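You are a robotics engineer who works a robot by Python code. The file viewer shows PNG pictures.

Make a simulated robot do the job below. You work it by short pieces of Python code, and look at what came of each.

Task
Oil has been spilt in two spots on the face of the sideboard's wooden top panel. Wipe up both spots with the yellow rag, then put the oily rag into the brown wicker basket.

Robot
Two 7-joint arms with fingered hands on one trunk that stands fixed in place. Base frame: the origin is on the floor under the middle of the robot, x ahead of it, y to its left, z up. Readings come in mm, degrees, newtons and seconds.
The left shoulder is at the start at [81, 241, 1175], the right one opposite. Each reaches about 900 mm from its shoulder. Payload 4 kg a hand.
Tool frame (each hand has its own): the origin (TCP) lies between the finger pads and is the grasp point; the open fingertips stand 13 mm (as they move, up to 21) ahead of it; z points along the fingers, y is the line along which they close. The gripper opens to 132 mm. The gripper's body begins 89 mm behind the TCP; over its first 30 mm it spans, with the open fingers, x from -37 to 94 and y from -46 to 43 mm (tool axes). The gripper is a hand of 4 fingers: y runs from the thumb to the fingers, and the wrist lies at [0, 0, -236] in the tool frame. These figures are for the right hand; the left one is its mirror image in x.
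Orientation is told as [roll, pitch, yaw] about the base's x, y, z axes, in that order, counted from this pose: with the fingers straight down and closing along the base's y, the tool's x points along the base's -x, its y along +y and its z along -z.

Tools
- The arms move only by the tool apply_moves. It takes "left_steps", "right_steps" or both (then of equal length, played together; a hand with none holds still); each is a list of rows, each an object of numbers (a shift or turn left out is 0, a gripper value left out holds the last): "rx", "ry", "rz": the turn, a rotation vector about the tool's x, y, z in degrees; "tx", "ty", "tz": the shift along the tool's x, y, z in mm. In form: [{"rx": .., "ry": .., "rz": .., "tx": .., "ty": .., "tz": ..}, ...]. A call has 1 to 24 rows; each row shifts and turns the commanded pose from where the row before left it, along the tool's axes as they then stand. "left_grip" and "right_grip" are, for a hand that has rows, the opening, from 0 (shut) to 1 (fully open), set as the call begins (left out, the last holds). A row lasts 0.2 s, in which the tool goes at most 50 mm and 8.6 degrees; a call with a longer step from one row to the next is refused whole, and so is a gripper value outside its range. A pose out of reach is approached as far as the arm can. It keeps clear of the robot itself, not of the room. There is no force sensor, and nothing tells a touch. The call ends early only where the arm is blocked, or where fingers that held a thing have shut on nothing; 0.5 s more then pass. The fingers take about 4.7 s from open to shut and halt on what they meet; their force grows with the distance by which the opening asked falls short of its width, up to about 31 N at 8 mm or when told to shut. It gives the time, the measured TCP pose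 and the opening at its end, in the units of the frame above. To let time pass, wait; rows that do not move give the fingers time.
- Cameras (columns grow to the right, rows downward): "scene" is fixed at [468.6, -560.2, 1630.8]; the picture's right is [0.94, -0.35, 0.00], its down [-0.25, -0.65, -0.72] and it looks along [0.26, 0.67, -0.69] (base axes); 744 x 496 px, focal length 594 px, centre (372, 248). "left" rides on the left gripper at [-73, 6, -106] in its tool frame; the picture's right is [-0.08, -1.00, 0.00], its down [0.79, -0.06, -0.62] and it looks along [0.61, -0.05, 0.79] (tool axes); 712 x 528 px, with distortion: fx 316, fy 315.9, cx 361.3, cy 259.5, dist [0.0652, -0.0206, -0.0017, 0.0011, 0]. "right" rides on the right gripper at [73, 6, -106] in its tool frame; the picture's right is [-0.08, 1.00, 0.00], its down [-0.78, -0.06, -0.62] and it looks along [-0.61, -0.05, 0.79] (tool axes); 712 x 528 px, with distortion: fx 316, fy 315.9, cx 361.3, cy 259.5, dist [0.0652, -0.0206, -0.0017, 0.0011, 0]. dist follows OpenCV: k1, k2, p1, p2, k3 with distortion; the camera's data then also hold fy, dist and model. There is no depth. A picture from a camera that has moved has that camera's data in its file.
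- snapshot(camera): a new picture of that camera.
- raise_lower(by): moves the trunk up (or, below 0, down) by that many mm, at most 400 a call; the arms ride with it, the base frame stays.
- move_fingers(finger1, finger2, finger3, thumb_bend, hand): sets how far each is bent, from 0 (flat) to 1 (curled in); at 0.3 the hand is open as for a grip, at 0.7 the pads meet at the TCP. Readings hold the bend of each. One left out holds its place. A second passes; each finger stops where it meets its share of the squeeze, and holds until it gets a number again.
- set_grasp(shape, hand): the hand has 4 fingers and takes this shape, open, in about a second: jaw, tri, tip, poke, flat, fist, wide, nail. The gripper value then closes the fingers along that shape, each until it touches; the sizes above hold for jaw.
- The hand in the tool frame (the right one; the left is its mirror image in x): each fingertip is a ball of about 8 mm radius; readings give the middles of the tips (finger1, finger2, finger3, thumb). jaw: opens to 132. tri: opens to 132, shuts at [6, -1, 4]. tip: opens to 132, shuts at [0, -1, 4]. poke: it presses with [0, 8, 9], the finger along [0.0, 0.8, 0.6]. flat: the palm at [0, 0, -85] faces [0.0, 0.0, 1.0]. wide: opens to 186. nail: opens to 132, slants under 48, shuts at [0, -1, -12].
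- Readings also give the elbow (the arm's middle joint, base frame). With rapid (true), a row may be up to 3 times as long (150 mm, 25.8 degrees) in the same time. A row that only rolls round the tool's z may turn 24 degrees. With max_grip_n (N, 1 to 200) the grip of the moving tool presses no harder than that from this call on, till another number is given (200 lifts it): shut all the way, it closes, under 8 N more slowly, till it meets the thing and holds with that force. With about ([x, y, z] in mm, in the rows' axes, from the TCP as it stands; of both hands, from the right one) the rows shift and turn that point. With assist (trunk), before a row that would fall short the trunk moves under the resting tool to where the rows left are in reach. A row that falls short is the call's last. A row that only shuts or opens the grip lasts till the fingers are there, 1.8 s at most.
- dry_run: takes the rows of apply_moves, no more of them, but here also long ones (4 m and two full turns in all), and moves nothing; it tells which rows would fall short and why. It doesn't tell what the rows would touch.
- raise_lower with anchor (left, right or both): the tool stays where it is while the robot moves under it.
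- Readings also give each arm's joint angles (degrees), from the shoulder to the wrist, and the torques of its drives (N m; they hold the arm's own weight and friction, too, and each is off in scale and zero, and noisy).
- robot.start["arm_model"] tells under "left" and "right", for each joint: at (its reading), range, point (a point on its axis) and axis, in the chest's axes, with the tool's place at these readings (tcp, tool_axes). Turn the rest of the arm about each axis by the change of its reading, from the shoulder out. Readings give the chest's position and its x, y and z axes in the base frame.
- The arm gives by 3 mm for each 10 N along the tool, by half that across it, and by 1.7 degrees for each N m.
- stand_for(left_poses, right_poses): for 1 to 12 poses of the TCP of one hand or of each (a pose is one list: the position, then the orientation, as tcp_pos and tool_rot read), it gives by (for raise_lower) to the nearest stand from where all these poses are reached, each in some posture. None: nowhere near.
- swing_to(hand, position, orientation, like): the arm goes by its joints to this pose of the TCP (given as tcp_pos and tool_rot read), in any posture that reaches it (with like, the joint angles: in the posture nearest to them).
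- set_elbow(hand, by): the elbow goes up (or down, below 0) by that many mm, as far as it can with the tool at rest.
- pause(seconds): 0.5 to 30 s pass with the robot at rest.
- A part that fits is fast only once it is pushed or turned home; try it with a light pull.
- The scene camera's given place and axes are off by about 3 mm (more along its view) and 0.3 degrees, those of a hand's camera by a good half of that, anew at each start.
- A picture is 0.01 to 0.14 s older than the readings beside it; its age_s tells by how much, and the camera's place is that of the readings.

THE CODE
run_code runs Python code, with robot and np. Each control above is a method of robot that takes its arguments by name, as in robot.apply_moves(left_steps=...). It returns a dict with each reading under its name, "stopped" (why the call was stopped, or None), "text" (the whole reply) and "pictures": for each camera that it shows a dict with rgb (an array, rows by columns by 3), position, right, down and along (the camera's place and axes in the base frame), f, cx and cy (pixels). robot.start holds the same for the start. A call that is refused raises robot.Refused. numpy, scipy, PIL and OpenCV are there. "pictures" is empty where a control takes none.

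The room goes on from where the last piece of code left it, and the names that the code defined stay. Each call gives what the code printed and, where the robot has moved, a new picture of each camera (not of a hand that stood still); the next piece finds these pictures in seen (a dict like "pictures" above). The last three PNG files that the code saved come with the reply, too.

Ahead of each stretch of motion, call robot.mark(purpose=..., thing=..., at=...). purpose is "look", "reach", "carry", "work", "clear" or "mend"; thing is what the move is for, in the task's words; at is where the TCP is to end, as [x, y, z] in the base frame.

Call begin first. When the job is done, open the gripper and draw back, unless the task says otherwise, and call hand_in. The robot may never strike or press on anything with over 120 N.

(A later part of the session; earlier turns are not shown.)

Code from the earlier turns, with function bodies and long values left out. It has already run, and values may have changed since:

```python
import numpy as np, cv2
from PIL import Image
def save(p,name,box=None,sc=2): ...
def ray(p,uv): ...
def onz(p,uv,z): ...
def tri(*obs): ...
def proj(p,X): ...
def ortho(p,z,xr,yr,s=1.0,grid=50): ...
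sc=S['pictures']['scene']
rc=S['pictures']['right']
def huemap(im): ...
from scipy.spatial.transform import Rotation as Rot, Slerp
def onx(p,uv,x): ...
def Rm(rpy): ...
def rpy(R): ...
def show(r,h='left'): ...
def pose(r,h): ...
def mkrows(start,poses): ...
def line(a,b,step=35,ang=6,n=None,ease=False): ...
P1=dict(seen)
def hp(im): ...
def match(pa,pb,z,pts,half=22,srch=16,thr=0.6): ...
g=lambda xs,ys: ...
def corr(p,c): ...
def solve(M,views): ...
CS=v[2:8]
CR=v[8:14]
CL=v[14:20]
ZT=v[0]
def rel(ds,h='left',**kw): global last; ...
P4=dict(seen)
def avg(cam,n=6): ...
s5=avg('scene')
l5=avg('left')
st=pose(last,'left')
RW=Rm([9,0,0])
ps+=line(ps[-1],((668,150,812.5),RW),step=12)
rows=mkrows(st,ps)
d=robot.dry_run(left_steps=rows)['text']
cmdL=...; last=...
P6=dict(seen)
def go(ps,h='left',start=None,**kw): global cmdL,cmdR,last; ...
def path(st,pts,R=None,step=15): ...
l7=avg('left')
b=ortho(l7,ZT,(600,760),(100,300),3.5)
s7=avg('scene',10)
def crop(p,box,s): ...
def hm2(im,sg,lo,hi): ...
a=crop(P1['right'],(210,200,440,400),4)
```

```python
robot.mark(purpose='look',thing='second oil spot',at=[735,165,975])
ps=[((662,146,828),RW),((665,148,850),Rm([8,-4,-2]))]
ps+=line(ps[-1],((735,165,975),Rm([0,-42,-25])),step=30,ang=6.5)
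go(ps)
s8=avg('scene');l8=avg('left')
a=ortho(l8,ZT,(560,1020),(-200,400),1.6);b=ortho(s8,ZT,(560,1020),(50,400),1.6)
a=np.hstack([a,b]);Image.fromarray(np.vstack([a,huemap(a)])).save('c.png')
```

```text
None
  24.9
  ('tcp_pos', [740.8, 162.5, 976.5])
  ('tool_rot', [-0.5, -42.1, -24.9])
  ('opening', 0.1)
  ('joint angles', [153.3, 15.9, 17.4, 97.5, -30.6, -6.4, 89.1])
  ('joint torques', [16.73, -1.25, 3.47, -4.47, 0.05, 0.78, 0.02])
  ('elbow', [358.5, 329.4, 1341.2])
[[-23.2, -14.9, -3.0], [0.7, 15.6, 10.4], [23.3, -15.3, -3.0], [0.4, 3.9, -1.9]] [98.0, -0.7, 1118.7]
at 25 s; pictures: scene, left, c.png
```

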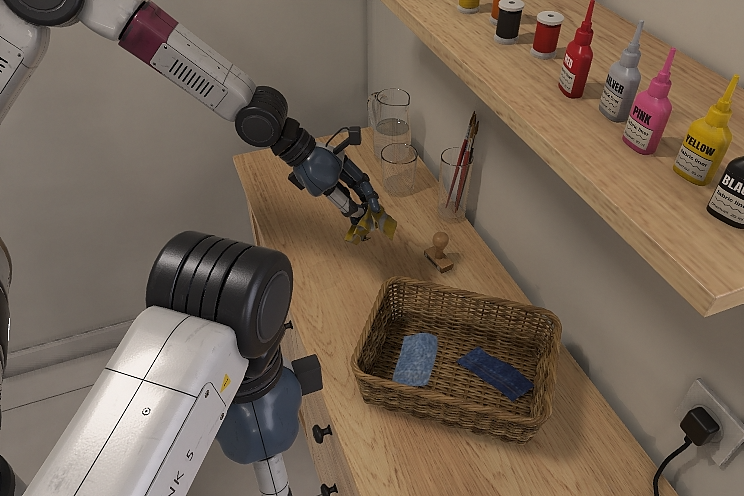

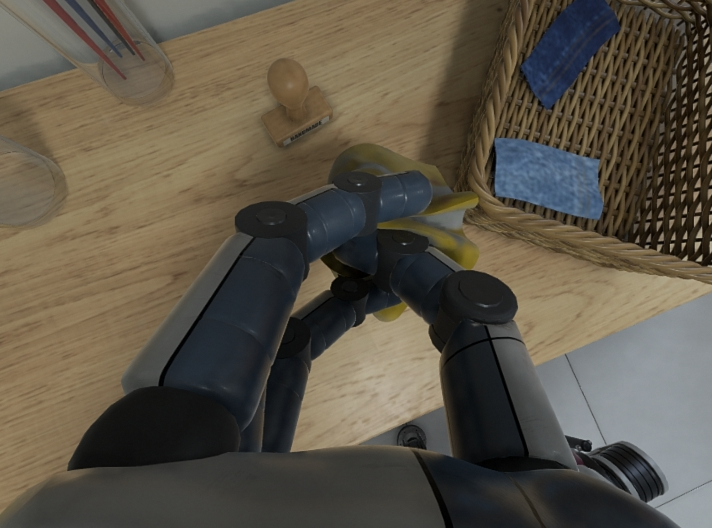

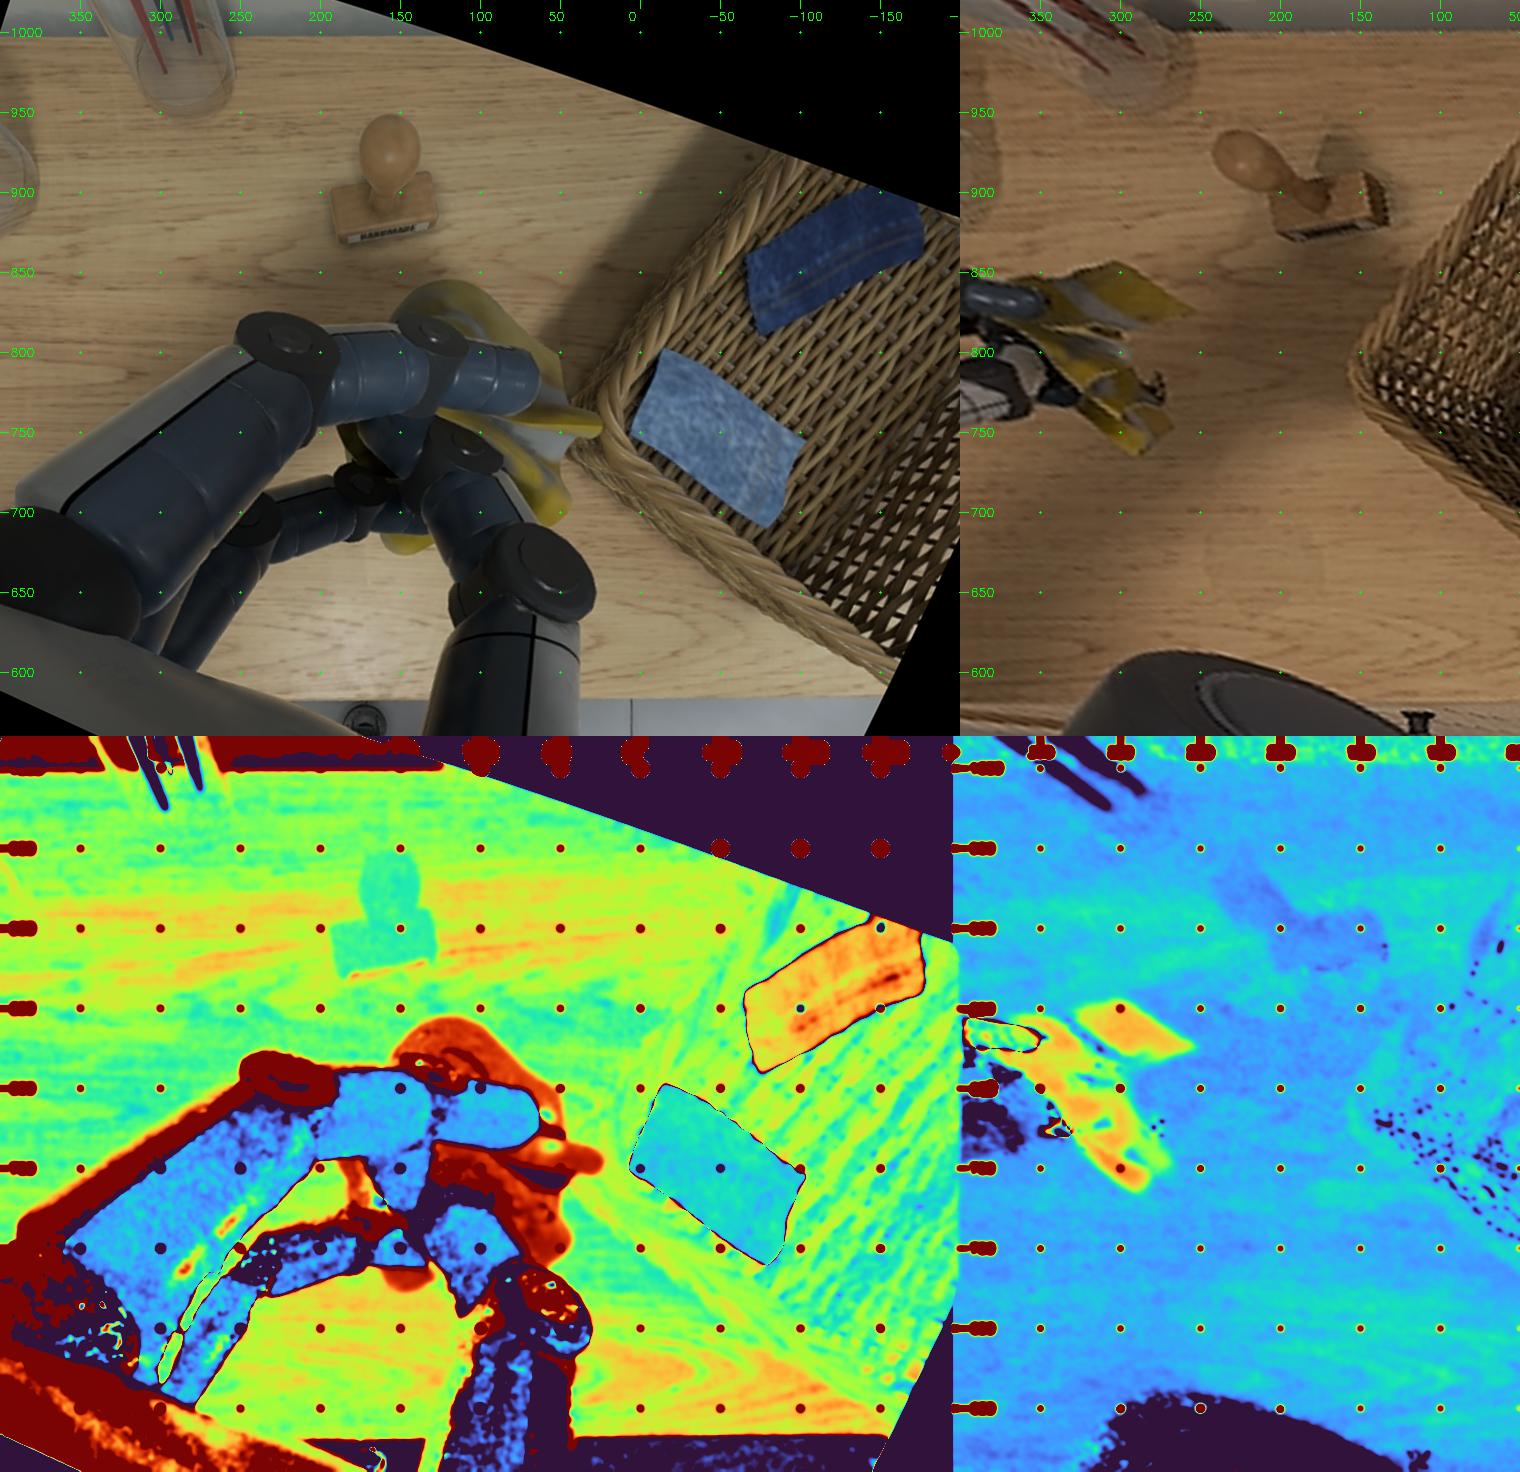

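```python
def flat(p,xr=(600,740),yr=(130,290),s=3.2,k=4):
    a=ortho(p,ZT,xr,yr,s,0).astype(np.float32)+2
    l=np.log(a);l=l-cv2.GaussianBlur(l,(0,0),25*s)
    return l
def vis(l,k=5): return np.clip(128+128*k*l,0,255).astype(np.uint8)
s0=corr(sc,CS);s1=corr(P1['scene'],CS)
f0=(flat(s0)+flat(s1))/2;f8=flat(s8)
top=np.hstack([vis(f0),vis(f8),vis(cv2.GaussianBlur(f8-f0,(0,0),3),10)])
bot=np.hstack([vis(flat(l5),3),vis(flat(l7),3),vis(flat(l8),3)])
Image.fromarray(np.vstack([top,bot])).save('a.png')
Image.fromarray(crop(l8,(440,0,712,290),4)).save('b.png')
Image.fromarray(np.hstack([crop(l8,(280,290,460,450),4),np.clip(crop(l7,(100,100,280,260),4)*1.4,0,255).astype(np.uint8)])).save('c.png')
```

```text
at 25 s; pictures: a.png, b.png, c.png
```

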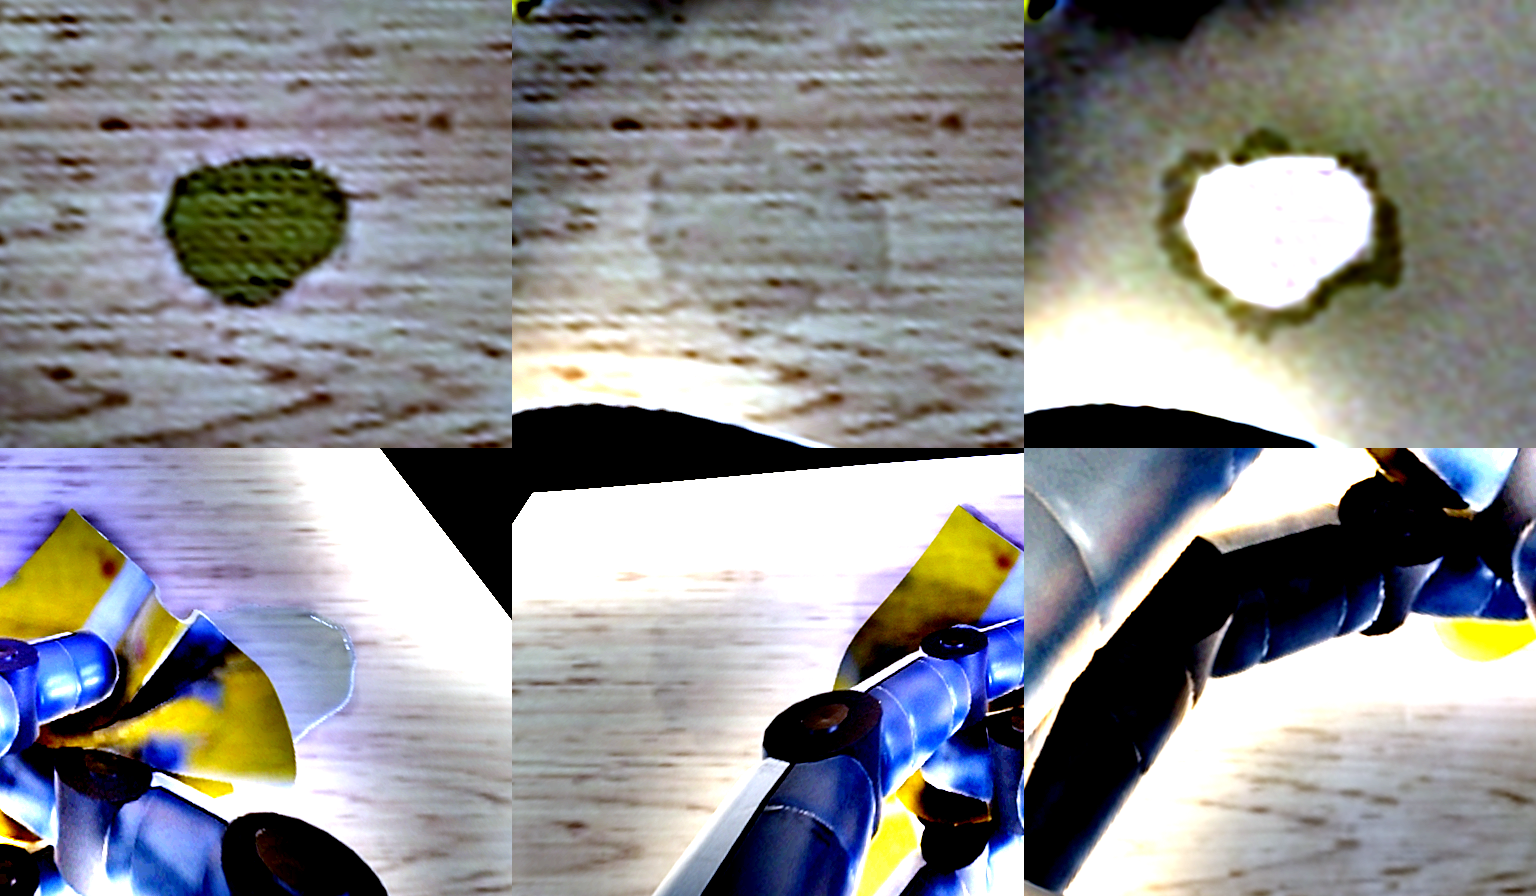

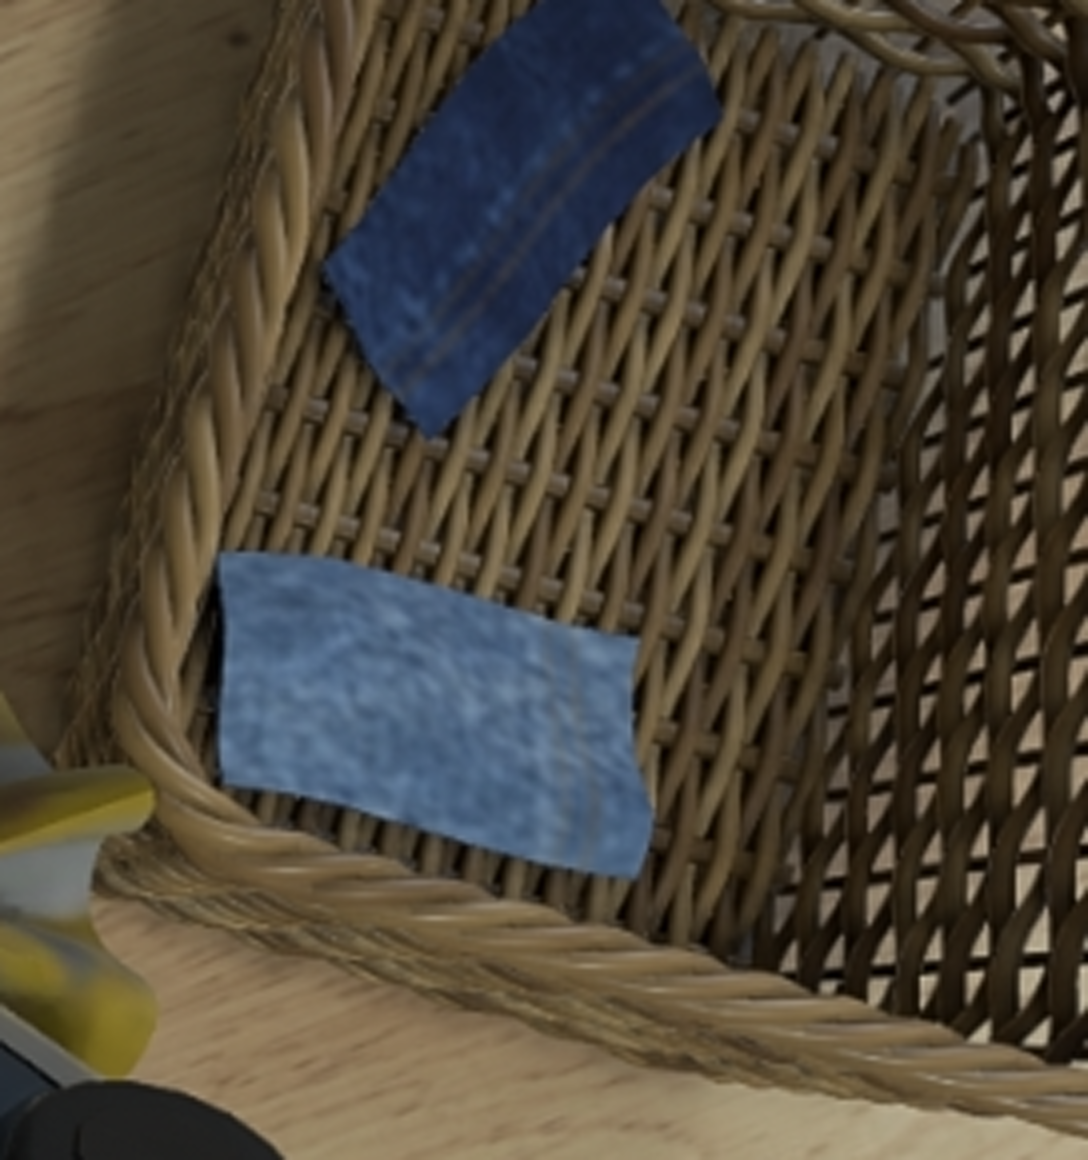

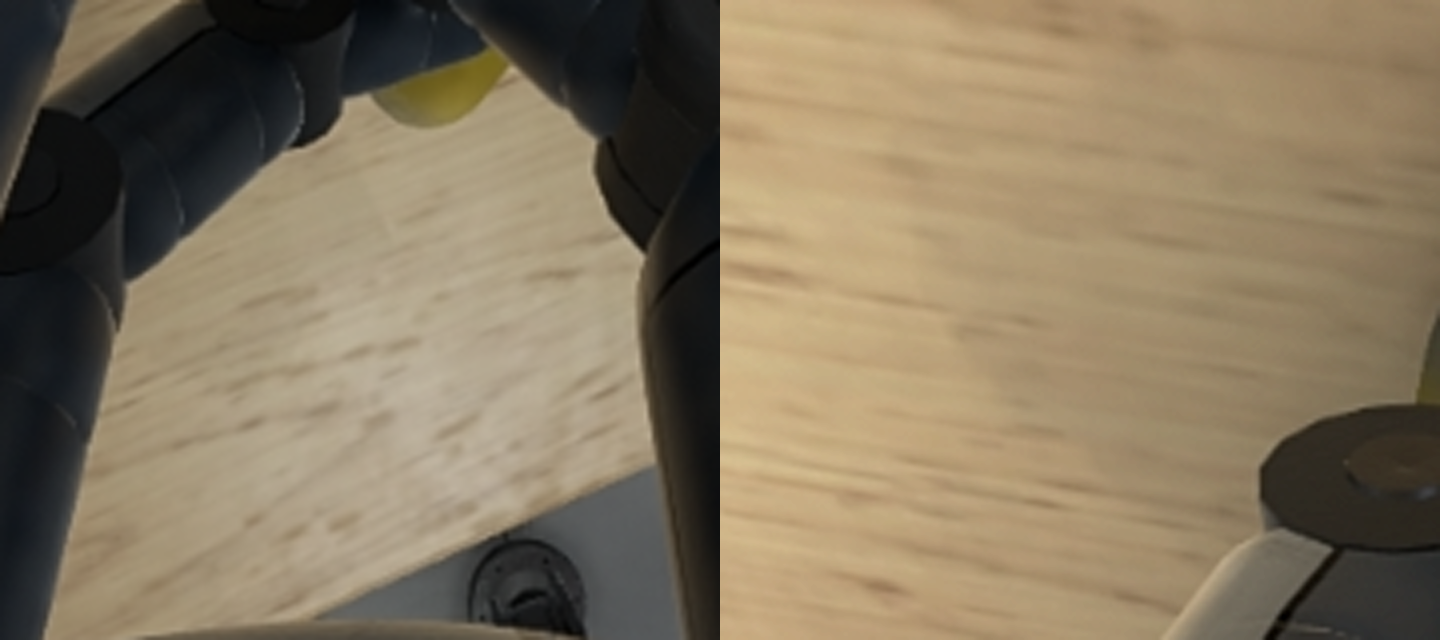

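```python
r0=corr(rc,CR);r1=corr(P1['right'],CR);r8=avg('right')
ims=[ortho(p,895,(580,1000),(-300,120),1.7) for p in (s8,l8,r0,r8)]
Image.fromarray(np.vstack([np.hstack(ims[:2]),np.hstack(ims[2:])])).save('a.png')
ims=[ortho(p,ZT,(580,1000),(-620,-200),1.25) for p in (r0,r1,r8)]
ims2=[ortho(p,855,(580,1000),(-620,-200),1.25) for p in (r0,r1,r8)]
Image.fromarray(np.vstack([np.hstack(ims),np.hstack(ims2)])).save('b.png')
```

```text
at 25 s; pictures: a.png, b.png
```

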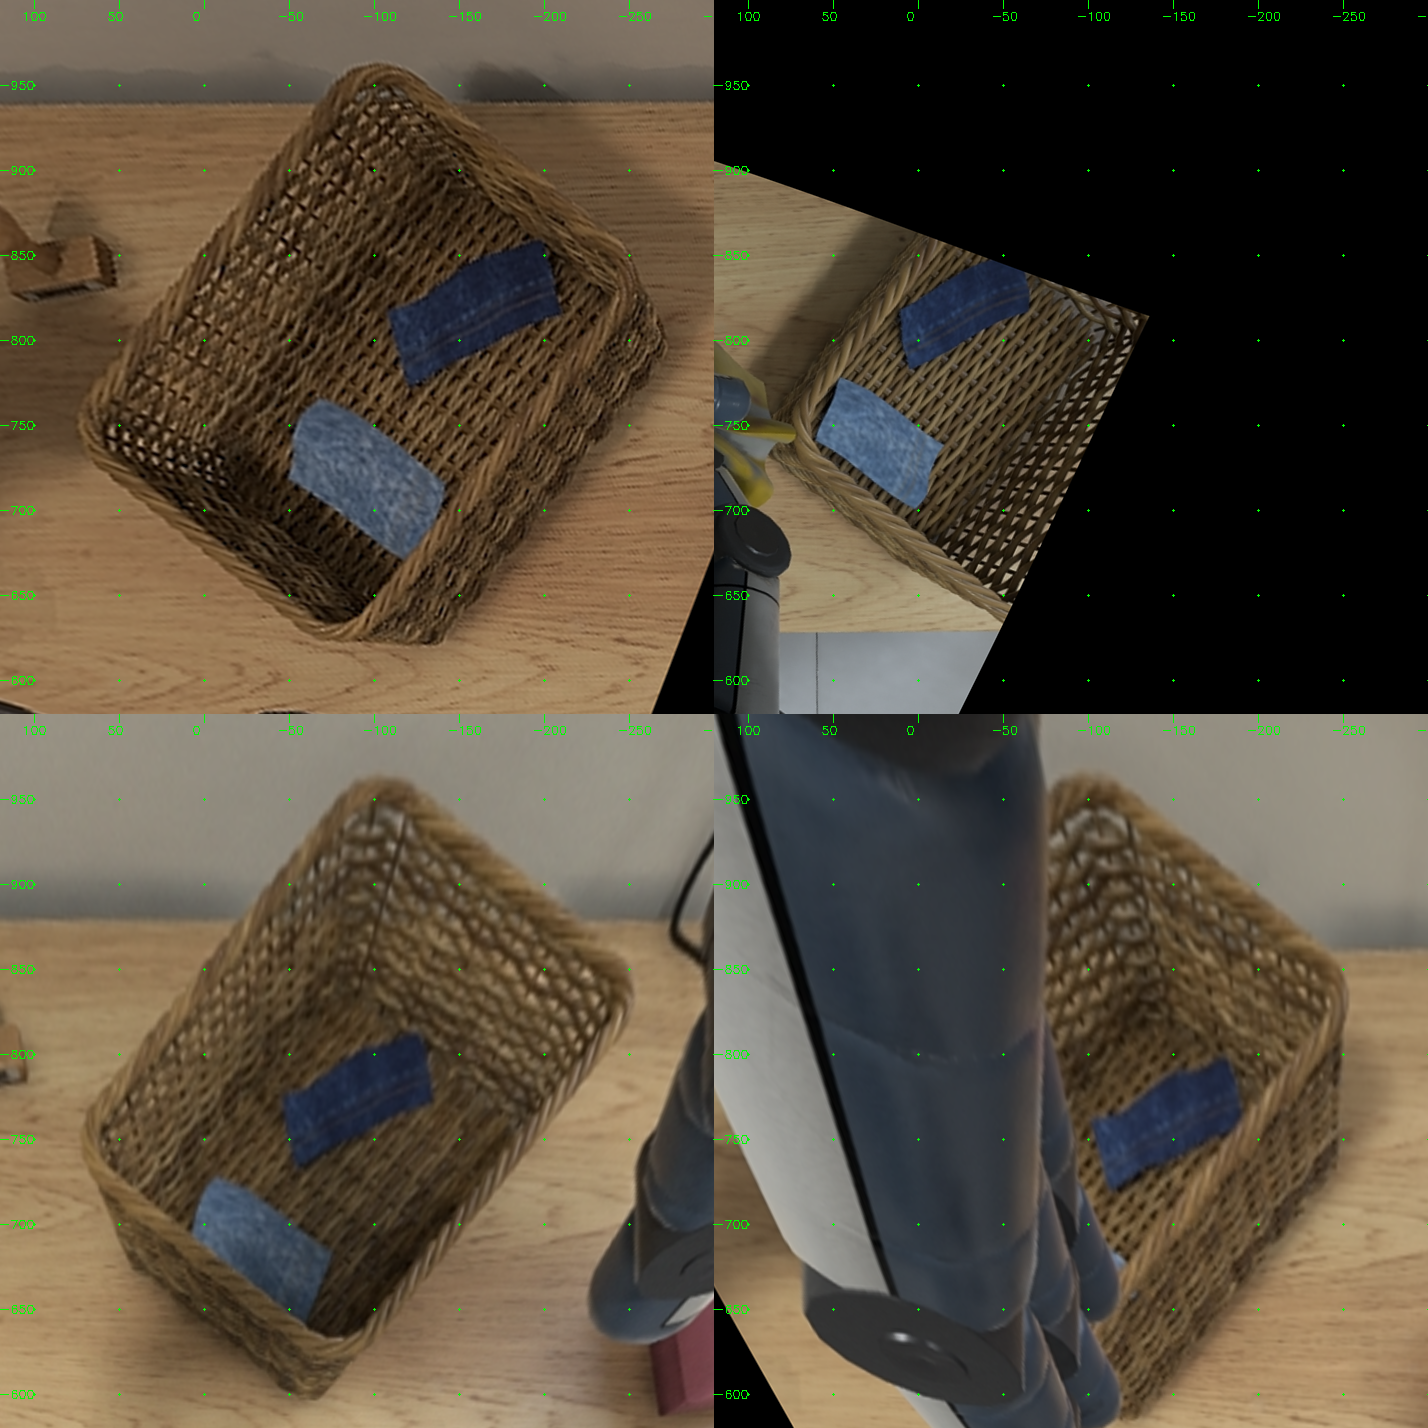

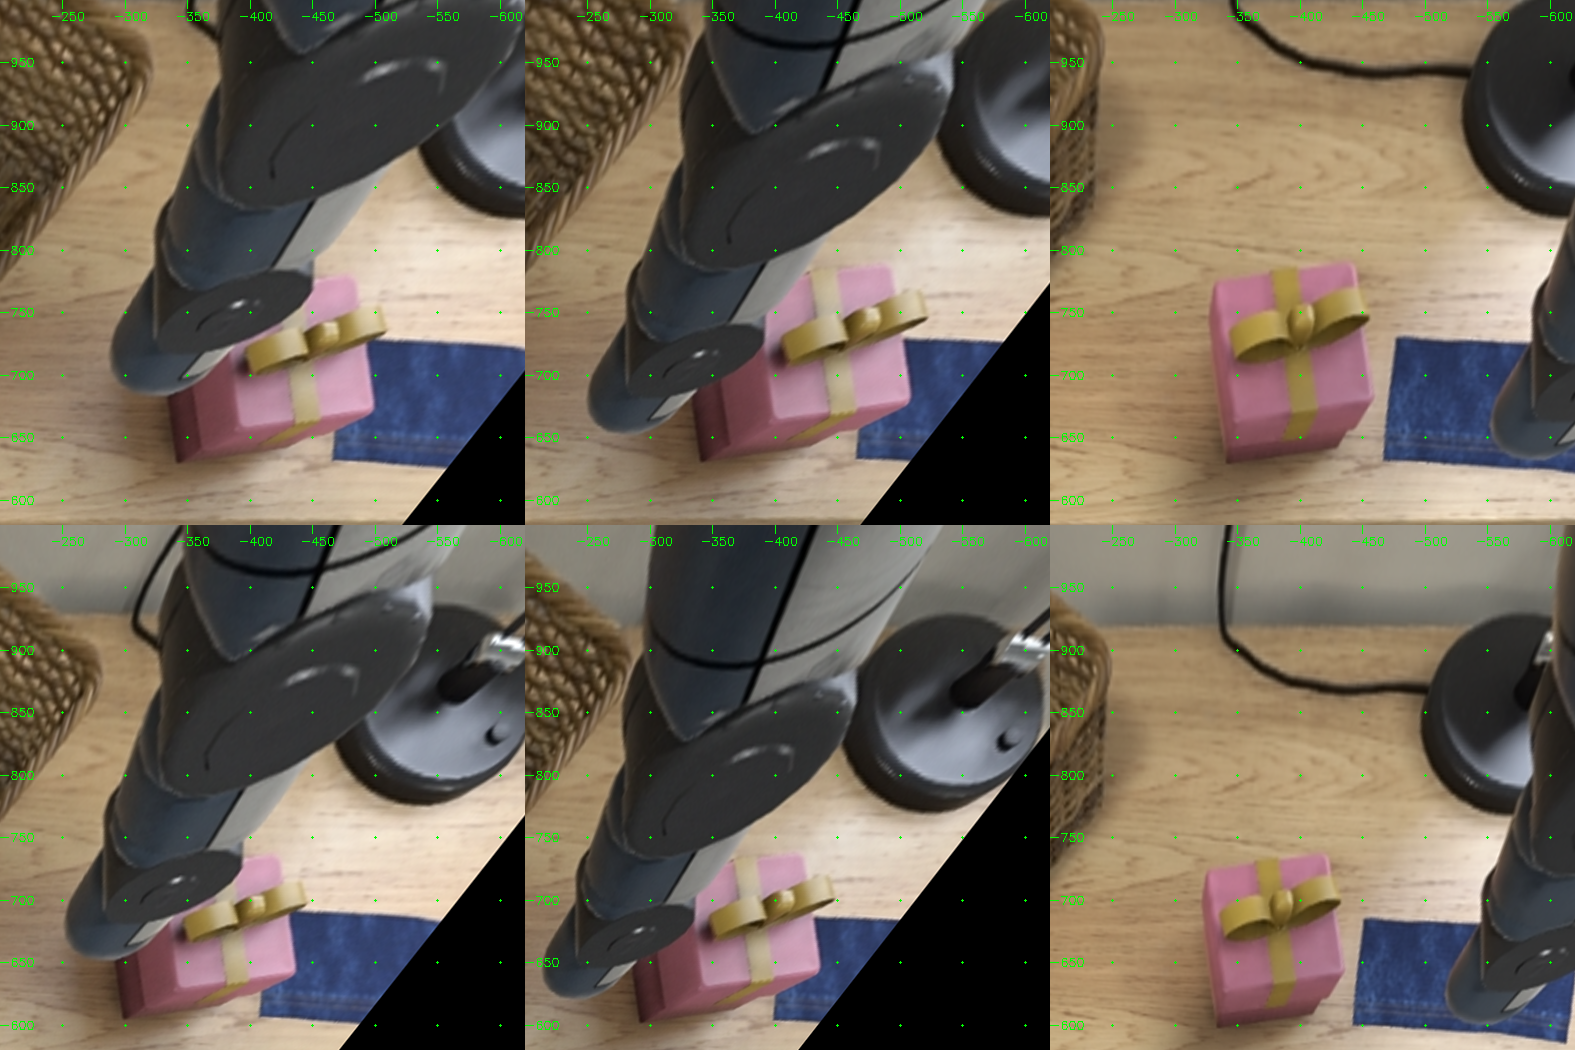

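```python
from scipy.interpolate import CubicSpline
def curve(st,pts,Rend,n,rot_end=0.75):
    P=np.array([st[0]]+[np.array(q,float) for q in pts]);s=np.r_[0,np.cumsum(np.linalg.norm(np.diff(P,axis=0),axis=1))];s/=s[-1]
    from scipy.interpolate import PchipInterpolator
    f=PchipInterpolator(s,P);t=np.arange(1,n+1)/n;t=0.4*t+0.6*(3*t**2-2*t**3)
    w=Rot.from_matrix(st[1].T@Rend).as_rotvec()
    return [(f(x),st[1]@Rot.from_rotvec(w*min(1,x/rot_end)).as_matrix()) for x in t]
cmdR=pose(last,'right');cmdL=pose(last,'left')
RB=Rm([18,0,-38]);GB=np.array([731,-169,868.])
robot.mark(purpose='reach',thing='brown wicker basket',at=GB.tolist())
ps=curve(cmdR,[(630,-228,1030),(715,-186,955),(727,-173,905),GB],RB,14)
go(ps,'right',right_grip=0.45)
```

```text
None
  28.5
  ('tcp_pos', [732.1, -168.5, 866.5])
  ('tool_rot', [17.9, -0.2, -37.9])
  ('opening', 58.5)
  ('joint angles', [120.1, 28.5, 58.1, 71.9, -63.1, -54.5, -18.6])
  ('joint torques', [24.73, -0.17, 5.86, -2.97, 0.1, 0.69, -0.22])
  ('elbow', [422.4, -383.4, 1181.9])
[[23.4, 36.6, 4.7], [-0.1, 37.4, 4.4], [-22.3, 37.4, 4.9], [0.3, -39.3, 3.3]] [97.6, -0.7, 1118.9]
at 29 s; pictures: scene, right
```

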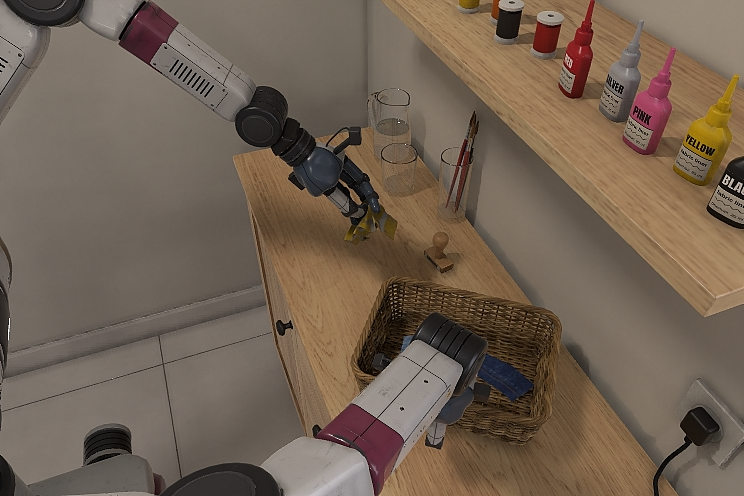

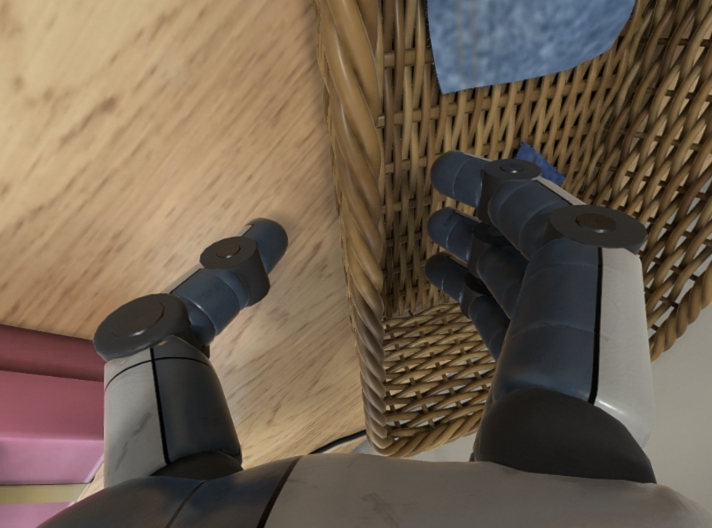

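```python
P9=dict(seen)
last=robot.apply_moves(right_steps=[{}],right_grip=0.0);show(last,'right');print(last['right_fingertips'])
robot.mark(purpose='carry',thing='brown wicker basket',at=(GB+[0,0,40]).tolist())
go([(GB+[0,0,z],RB) for z in (5,13,23,33,40)],'right')
l10=avg('left',1);save(l10,'c.png',None,1)
```

```text
None
  31.6
  ('tcp_pos', [732.1, -168.7, 866.0])
  ('tool_rot', [17.9, -0.2, -37.8])
  ('opening', 4.3)
  ('joint angles', [120.1, 28.5, 58.1, 71.9, -63.1, -54.5, -18.5])
  ('joint torques', [25.77, -1.22, 6.29, -3.55, 0.18, 0.79, -0.34])
  ('elbow', [423.6, -382.8, 1179.8])
[[22.5, 6.6, 5.2], [0.4, 7.7, 4.5], [-22.9, 6.8, 5.2], [-1.0, -11.6, 3.3]]
None
  33.1
  ('tcp_pos', [730.6, -168.2, 906.1])
  ('tool_rot', [17.8, -0.2, -37.9])
  ('opening', 5.0)
  ('joint angles', [124.1, 28.6, 58.4, 72.1, -61.0, -58.2, -18.7])
  ('joint torques', [25.83, -1.5, 6.74, -3.74, 0.23, 0.85, -0.39])
  ('elbow', [415.0, -381.8, 1199.8])
[[23.7, 7.4, 5.1], [-0.6, 8.7, 4.9], [-22.5, 7.6, 6.0], [0.1, -10.9, 2.3]] [97.8, -0.8, 1118.9]
at 33 s; pictures: scene, right, c.png
```

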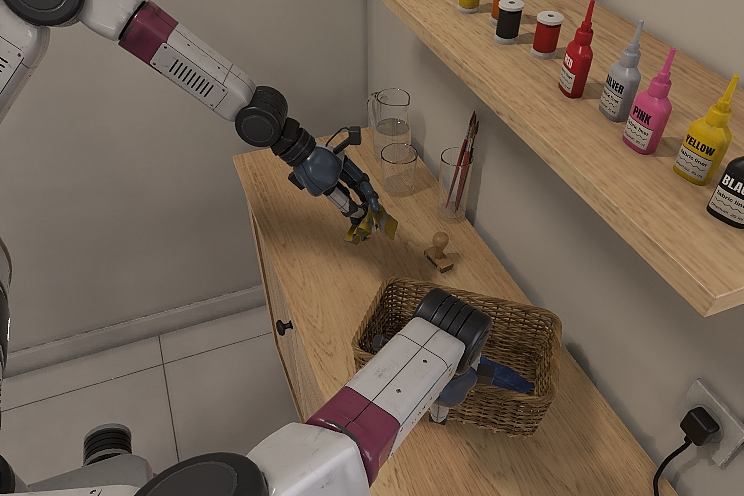

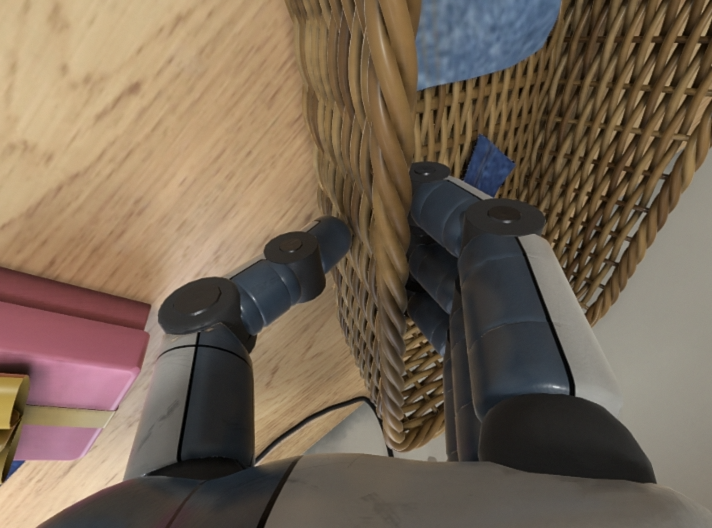

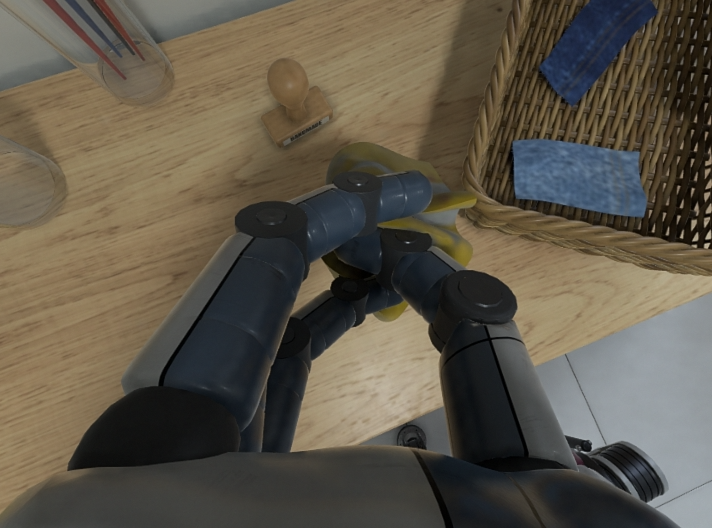

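```python
T=GB+[20,-140,36]
robot.mark(purpose='carry',thing='brown wicker basket',at=T.tolist())
go(line(cmdR,(T,Rm([12,0,-38])),n=10,ease=True),'right')
l11=avg('left');s11=avg('scene')
a=np.hstack([ortho(l11,ZT,(560,1020),(-300,150),1.6),ortho(s11,ZT,(560,1020),(-300,150),1.6)])
Image.fromarray(np.vstack([a,huemap(a)])).save('c.png');save(l11,'b.png',None,1)
```

```text
None
  35.6
  ('tcp_pos', [752.2, -309.8, 903.5])
  ('tool_rot', [11.7, -0.2, -37.8])
  ('opening', 4.5)
  ('joint angles', [120.5, 33.3, 59.3, 55.0, -59.3, -70.4, -37.9])
  ('joint torques', [26.1, -1.68, 5.34, -3.57, 0.13, 0.56, -0.17])
  ('elbow', [412.0, -406.2, 1179.8])
[[22.8, 7.2, 4.7], [0.2, 7.2, 5.3], [-22.5, 7.6, 6.0], [-0.1, -11.7, 2.8]] [98.4, -0.6, 1118.2]
at 36 s; pictures: scene, right, c.png, b.png
```

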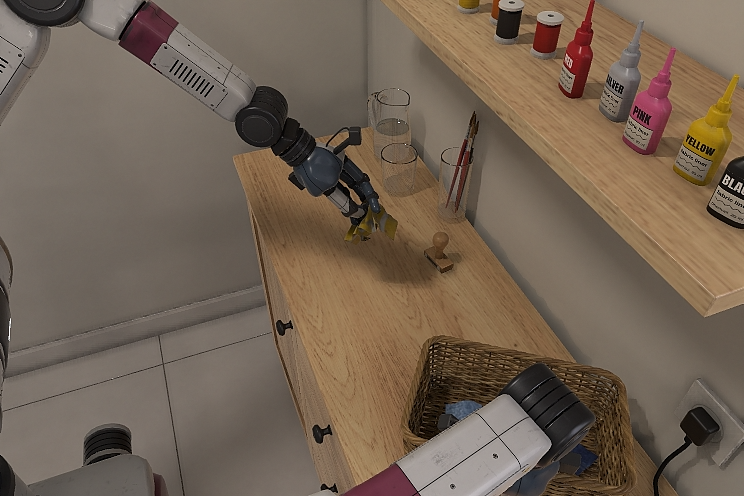

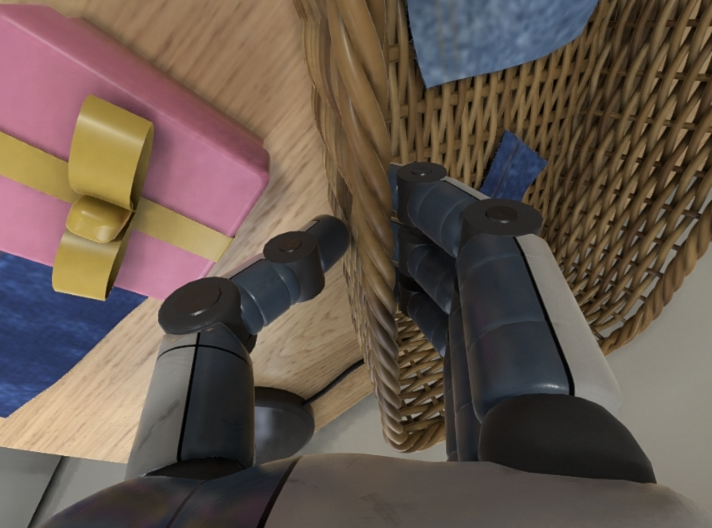

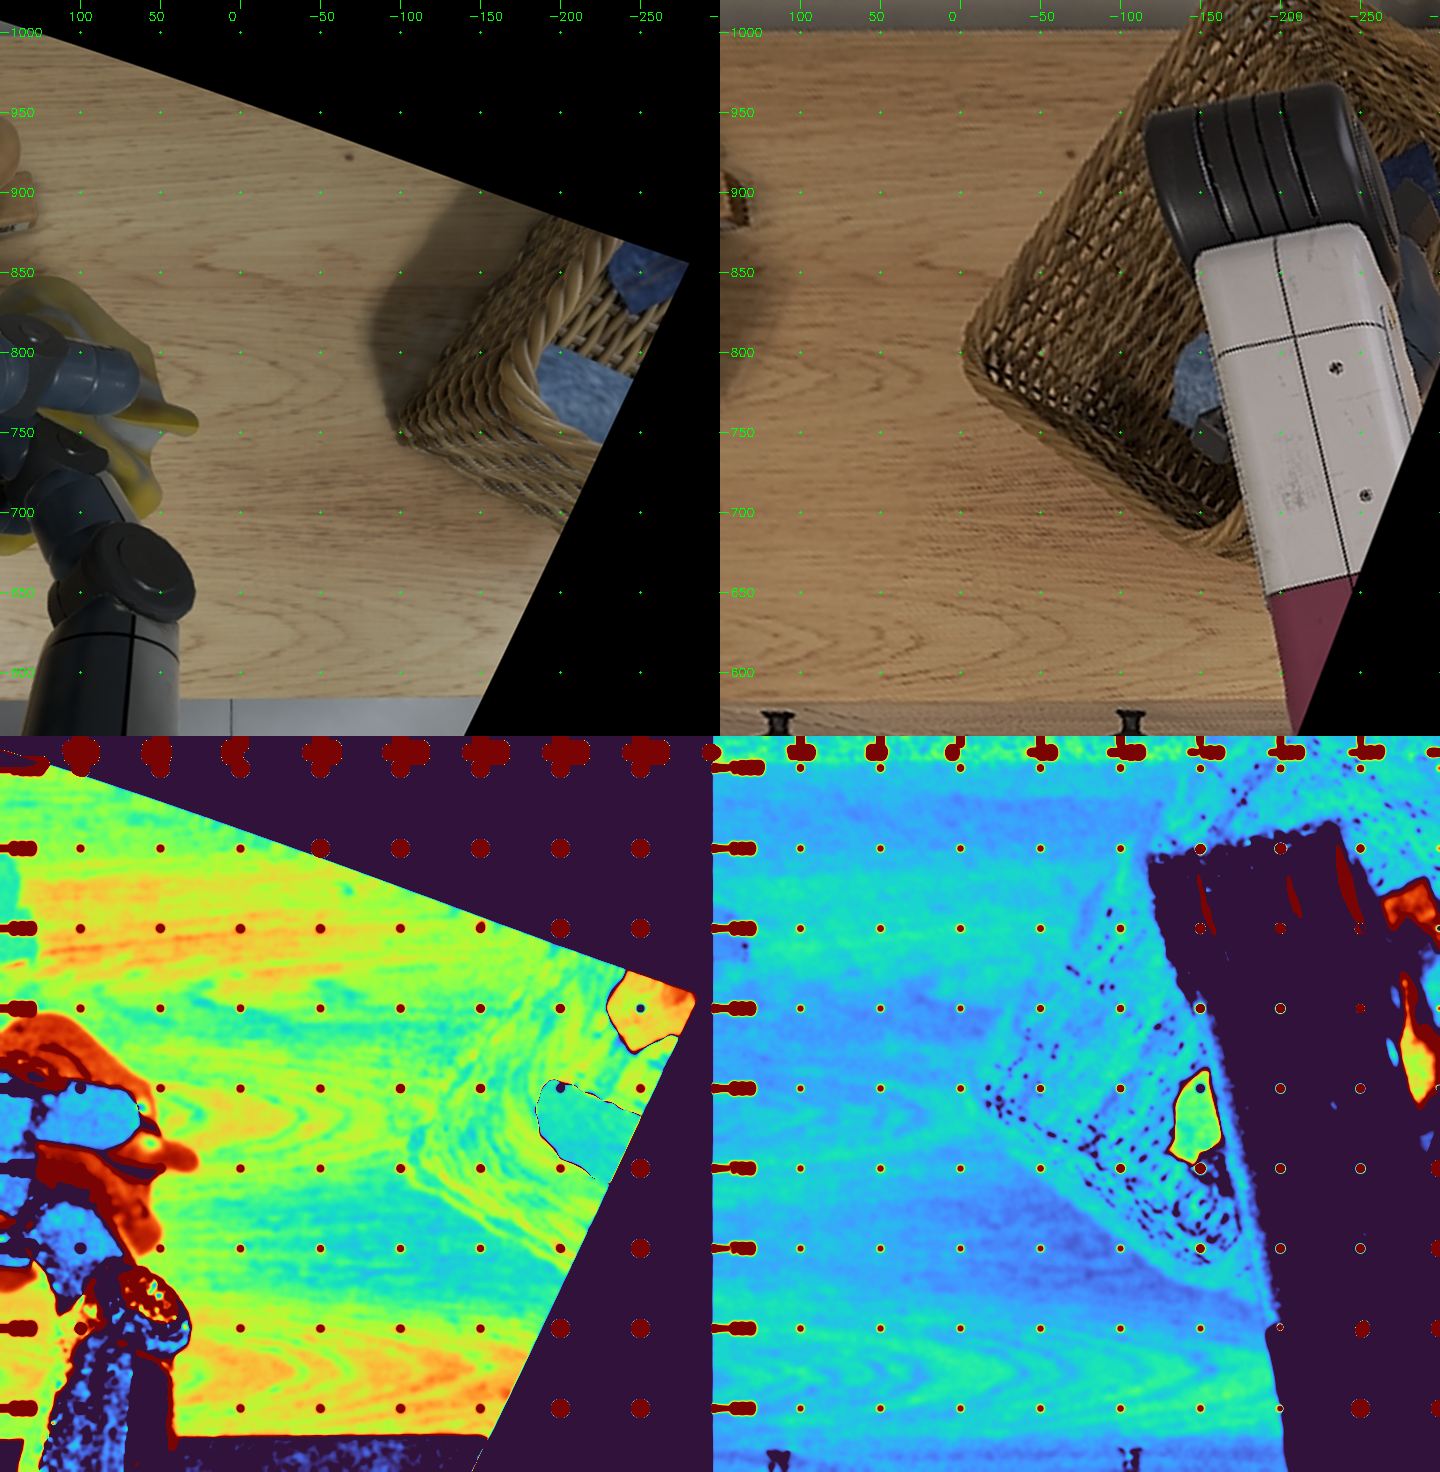

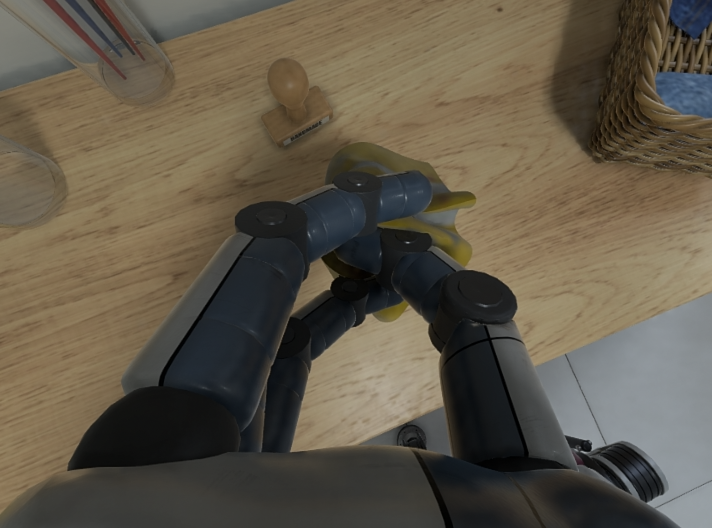

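```python
r11=avg('right');s11=avg('scene',12)
xr=(585,780);yr=(440,665)
def fl(p,xr,yr,s=2.4,sg=20):
    a=ortho(p,ZT,xr,yr,s,0).astype(np.float32)+2
    l=np.log(a);m=cv2.resize(cv2.medianBlur(cv2.resize(a.astype(np.uint8),None,fx=.25,fy=.25,interpolation=cv2.INTER_AREA),int(sg*s/2)//2*2+1),a.shape[1::-1],interpolation=cv2.INTER_CUBIC)
    return l-np.log(cv2.GaussianBlur(m.astype(np.float32),(0,0),4)+1e-3)
l4=corr(P4['left'],CL)
ps=(s5,s7,l4)
Image.fromarray(np.vstack([np.hstack([np.clip(ortho(p,ZT,xr,yr,2.4)*1.4,0,255).astype(np.uint8) for p in ps]),np.hstack([vis(fl(p,xr,yr,sg=45),4) for p in ps])])).save('a.png')
f11=flat(s11)
Image.fromarray(np.hstack([vis(f8),vis(f11),vis(cv2.GaussianBlur(f11-f0,(0,0),3),10)])).save('b.png')
Image.fromarray(np.hstack([ortho(corr(P9['right'],CR),ZT,(580,1000),(-480,-60),1.8),ortho(r11,ZT,(580,1000),(-620,-200),1.8)])).save('c.png')
```

```text
at 36 s; pictures: a.png, b.png, c.png
```

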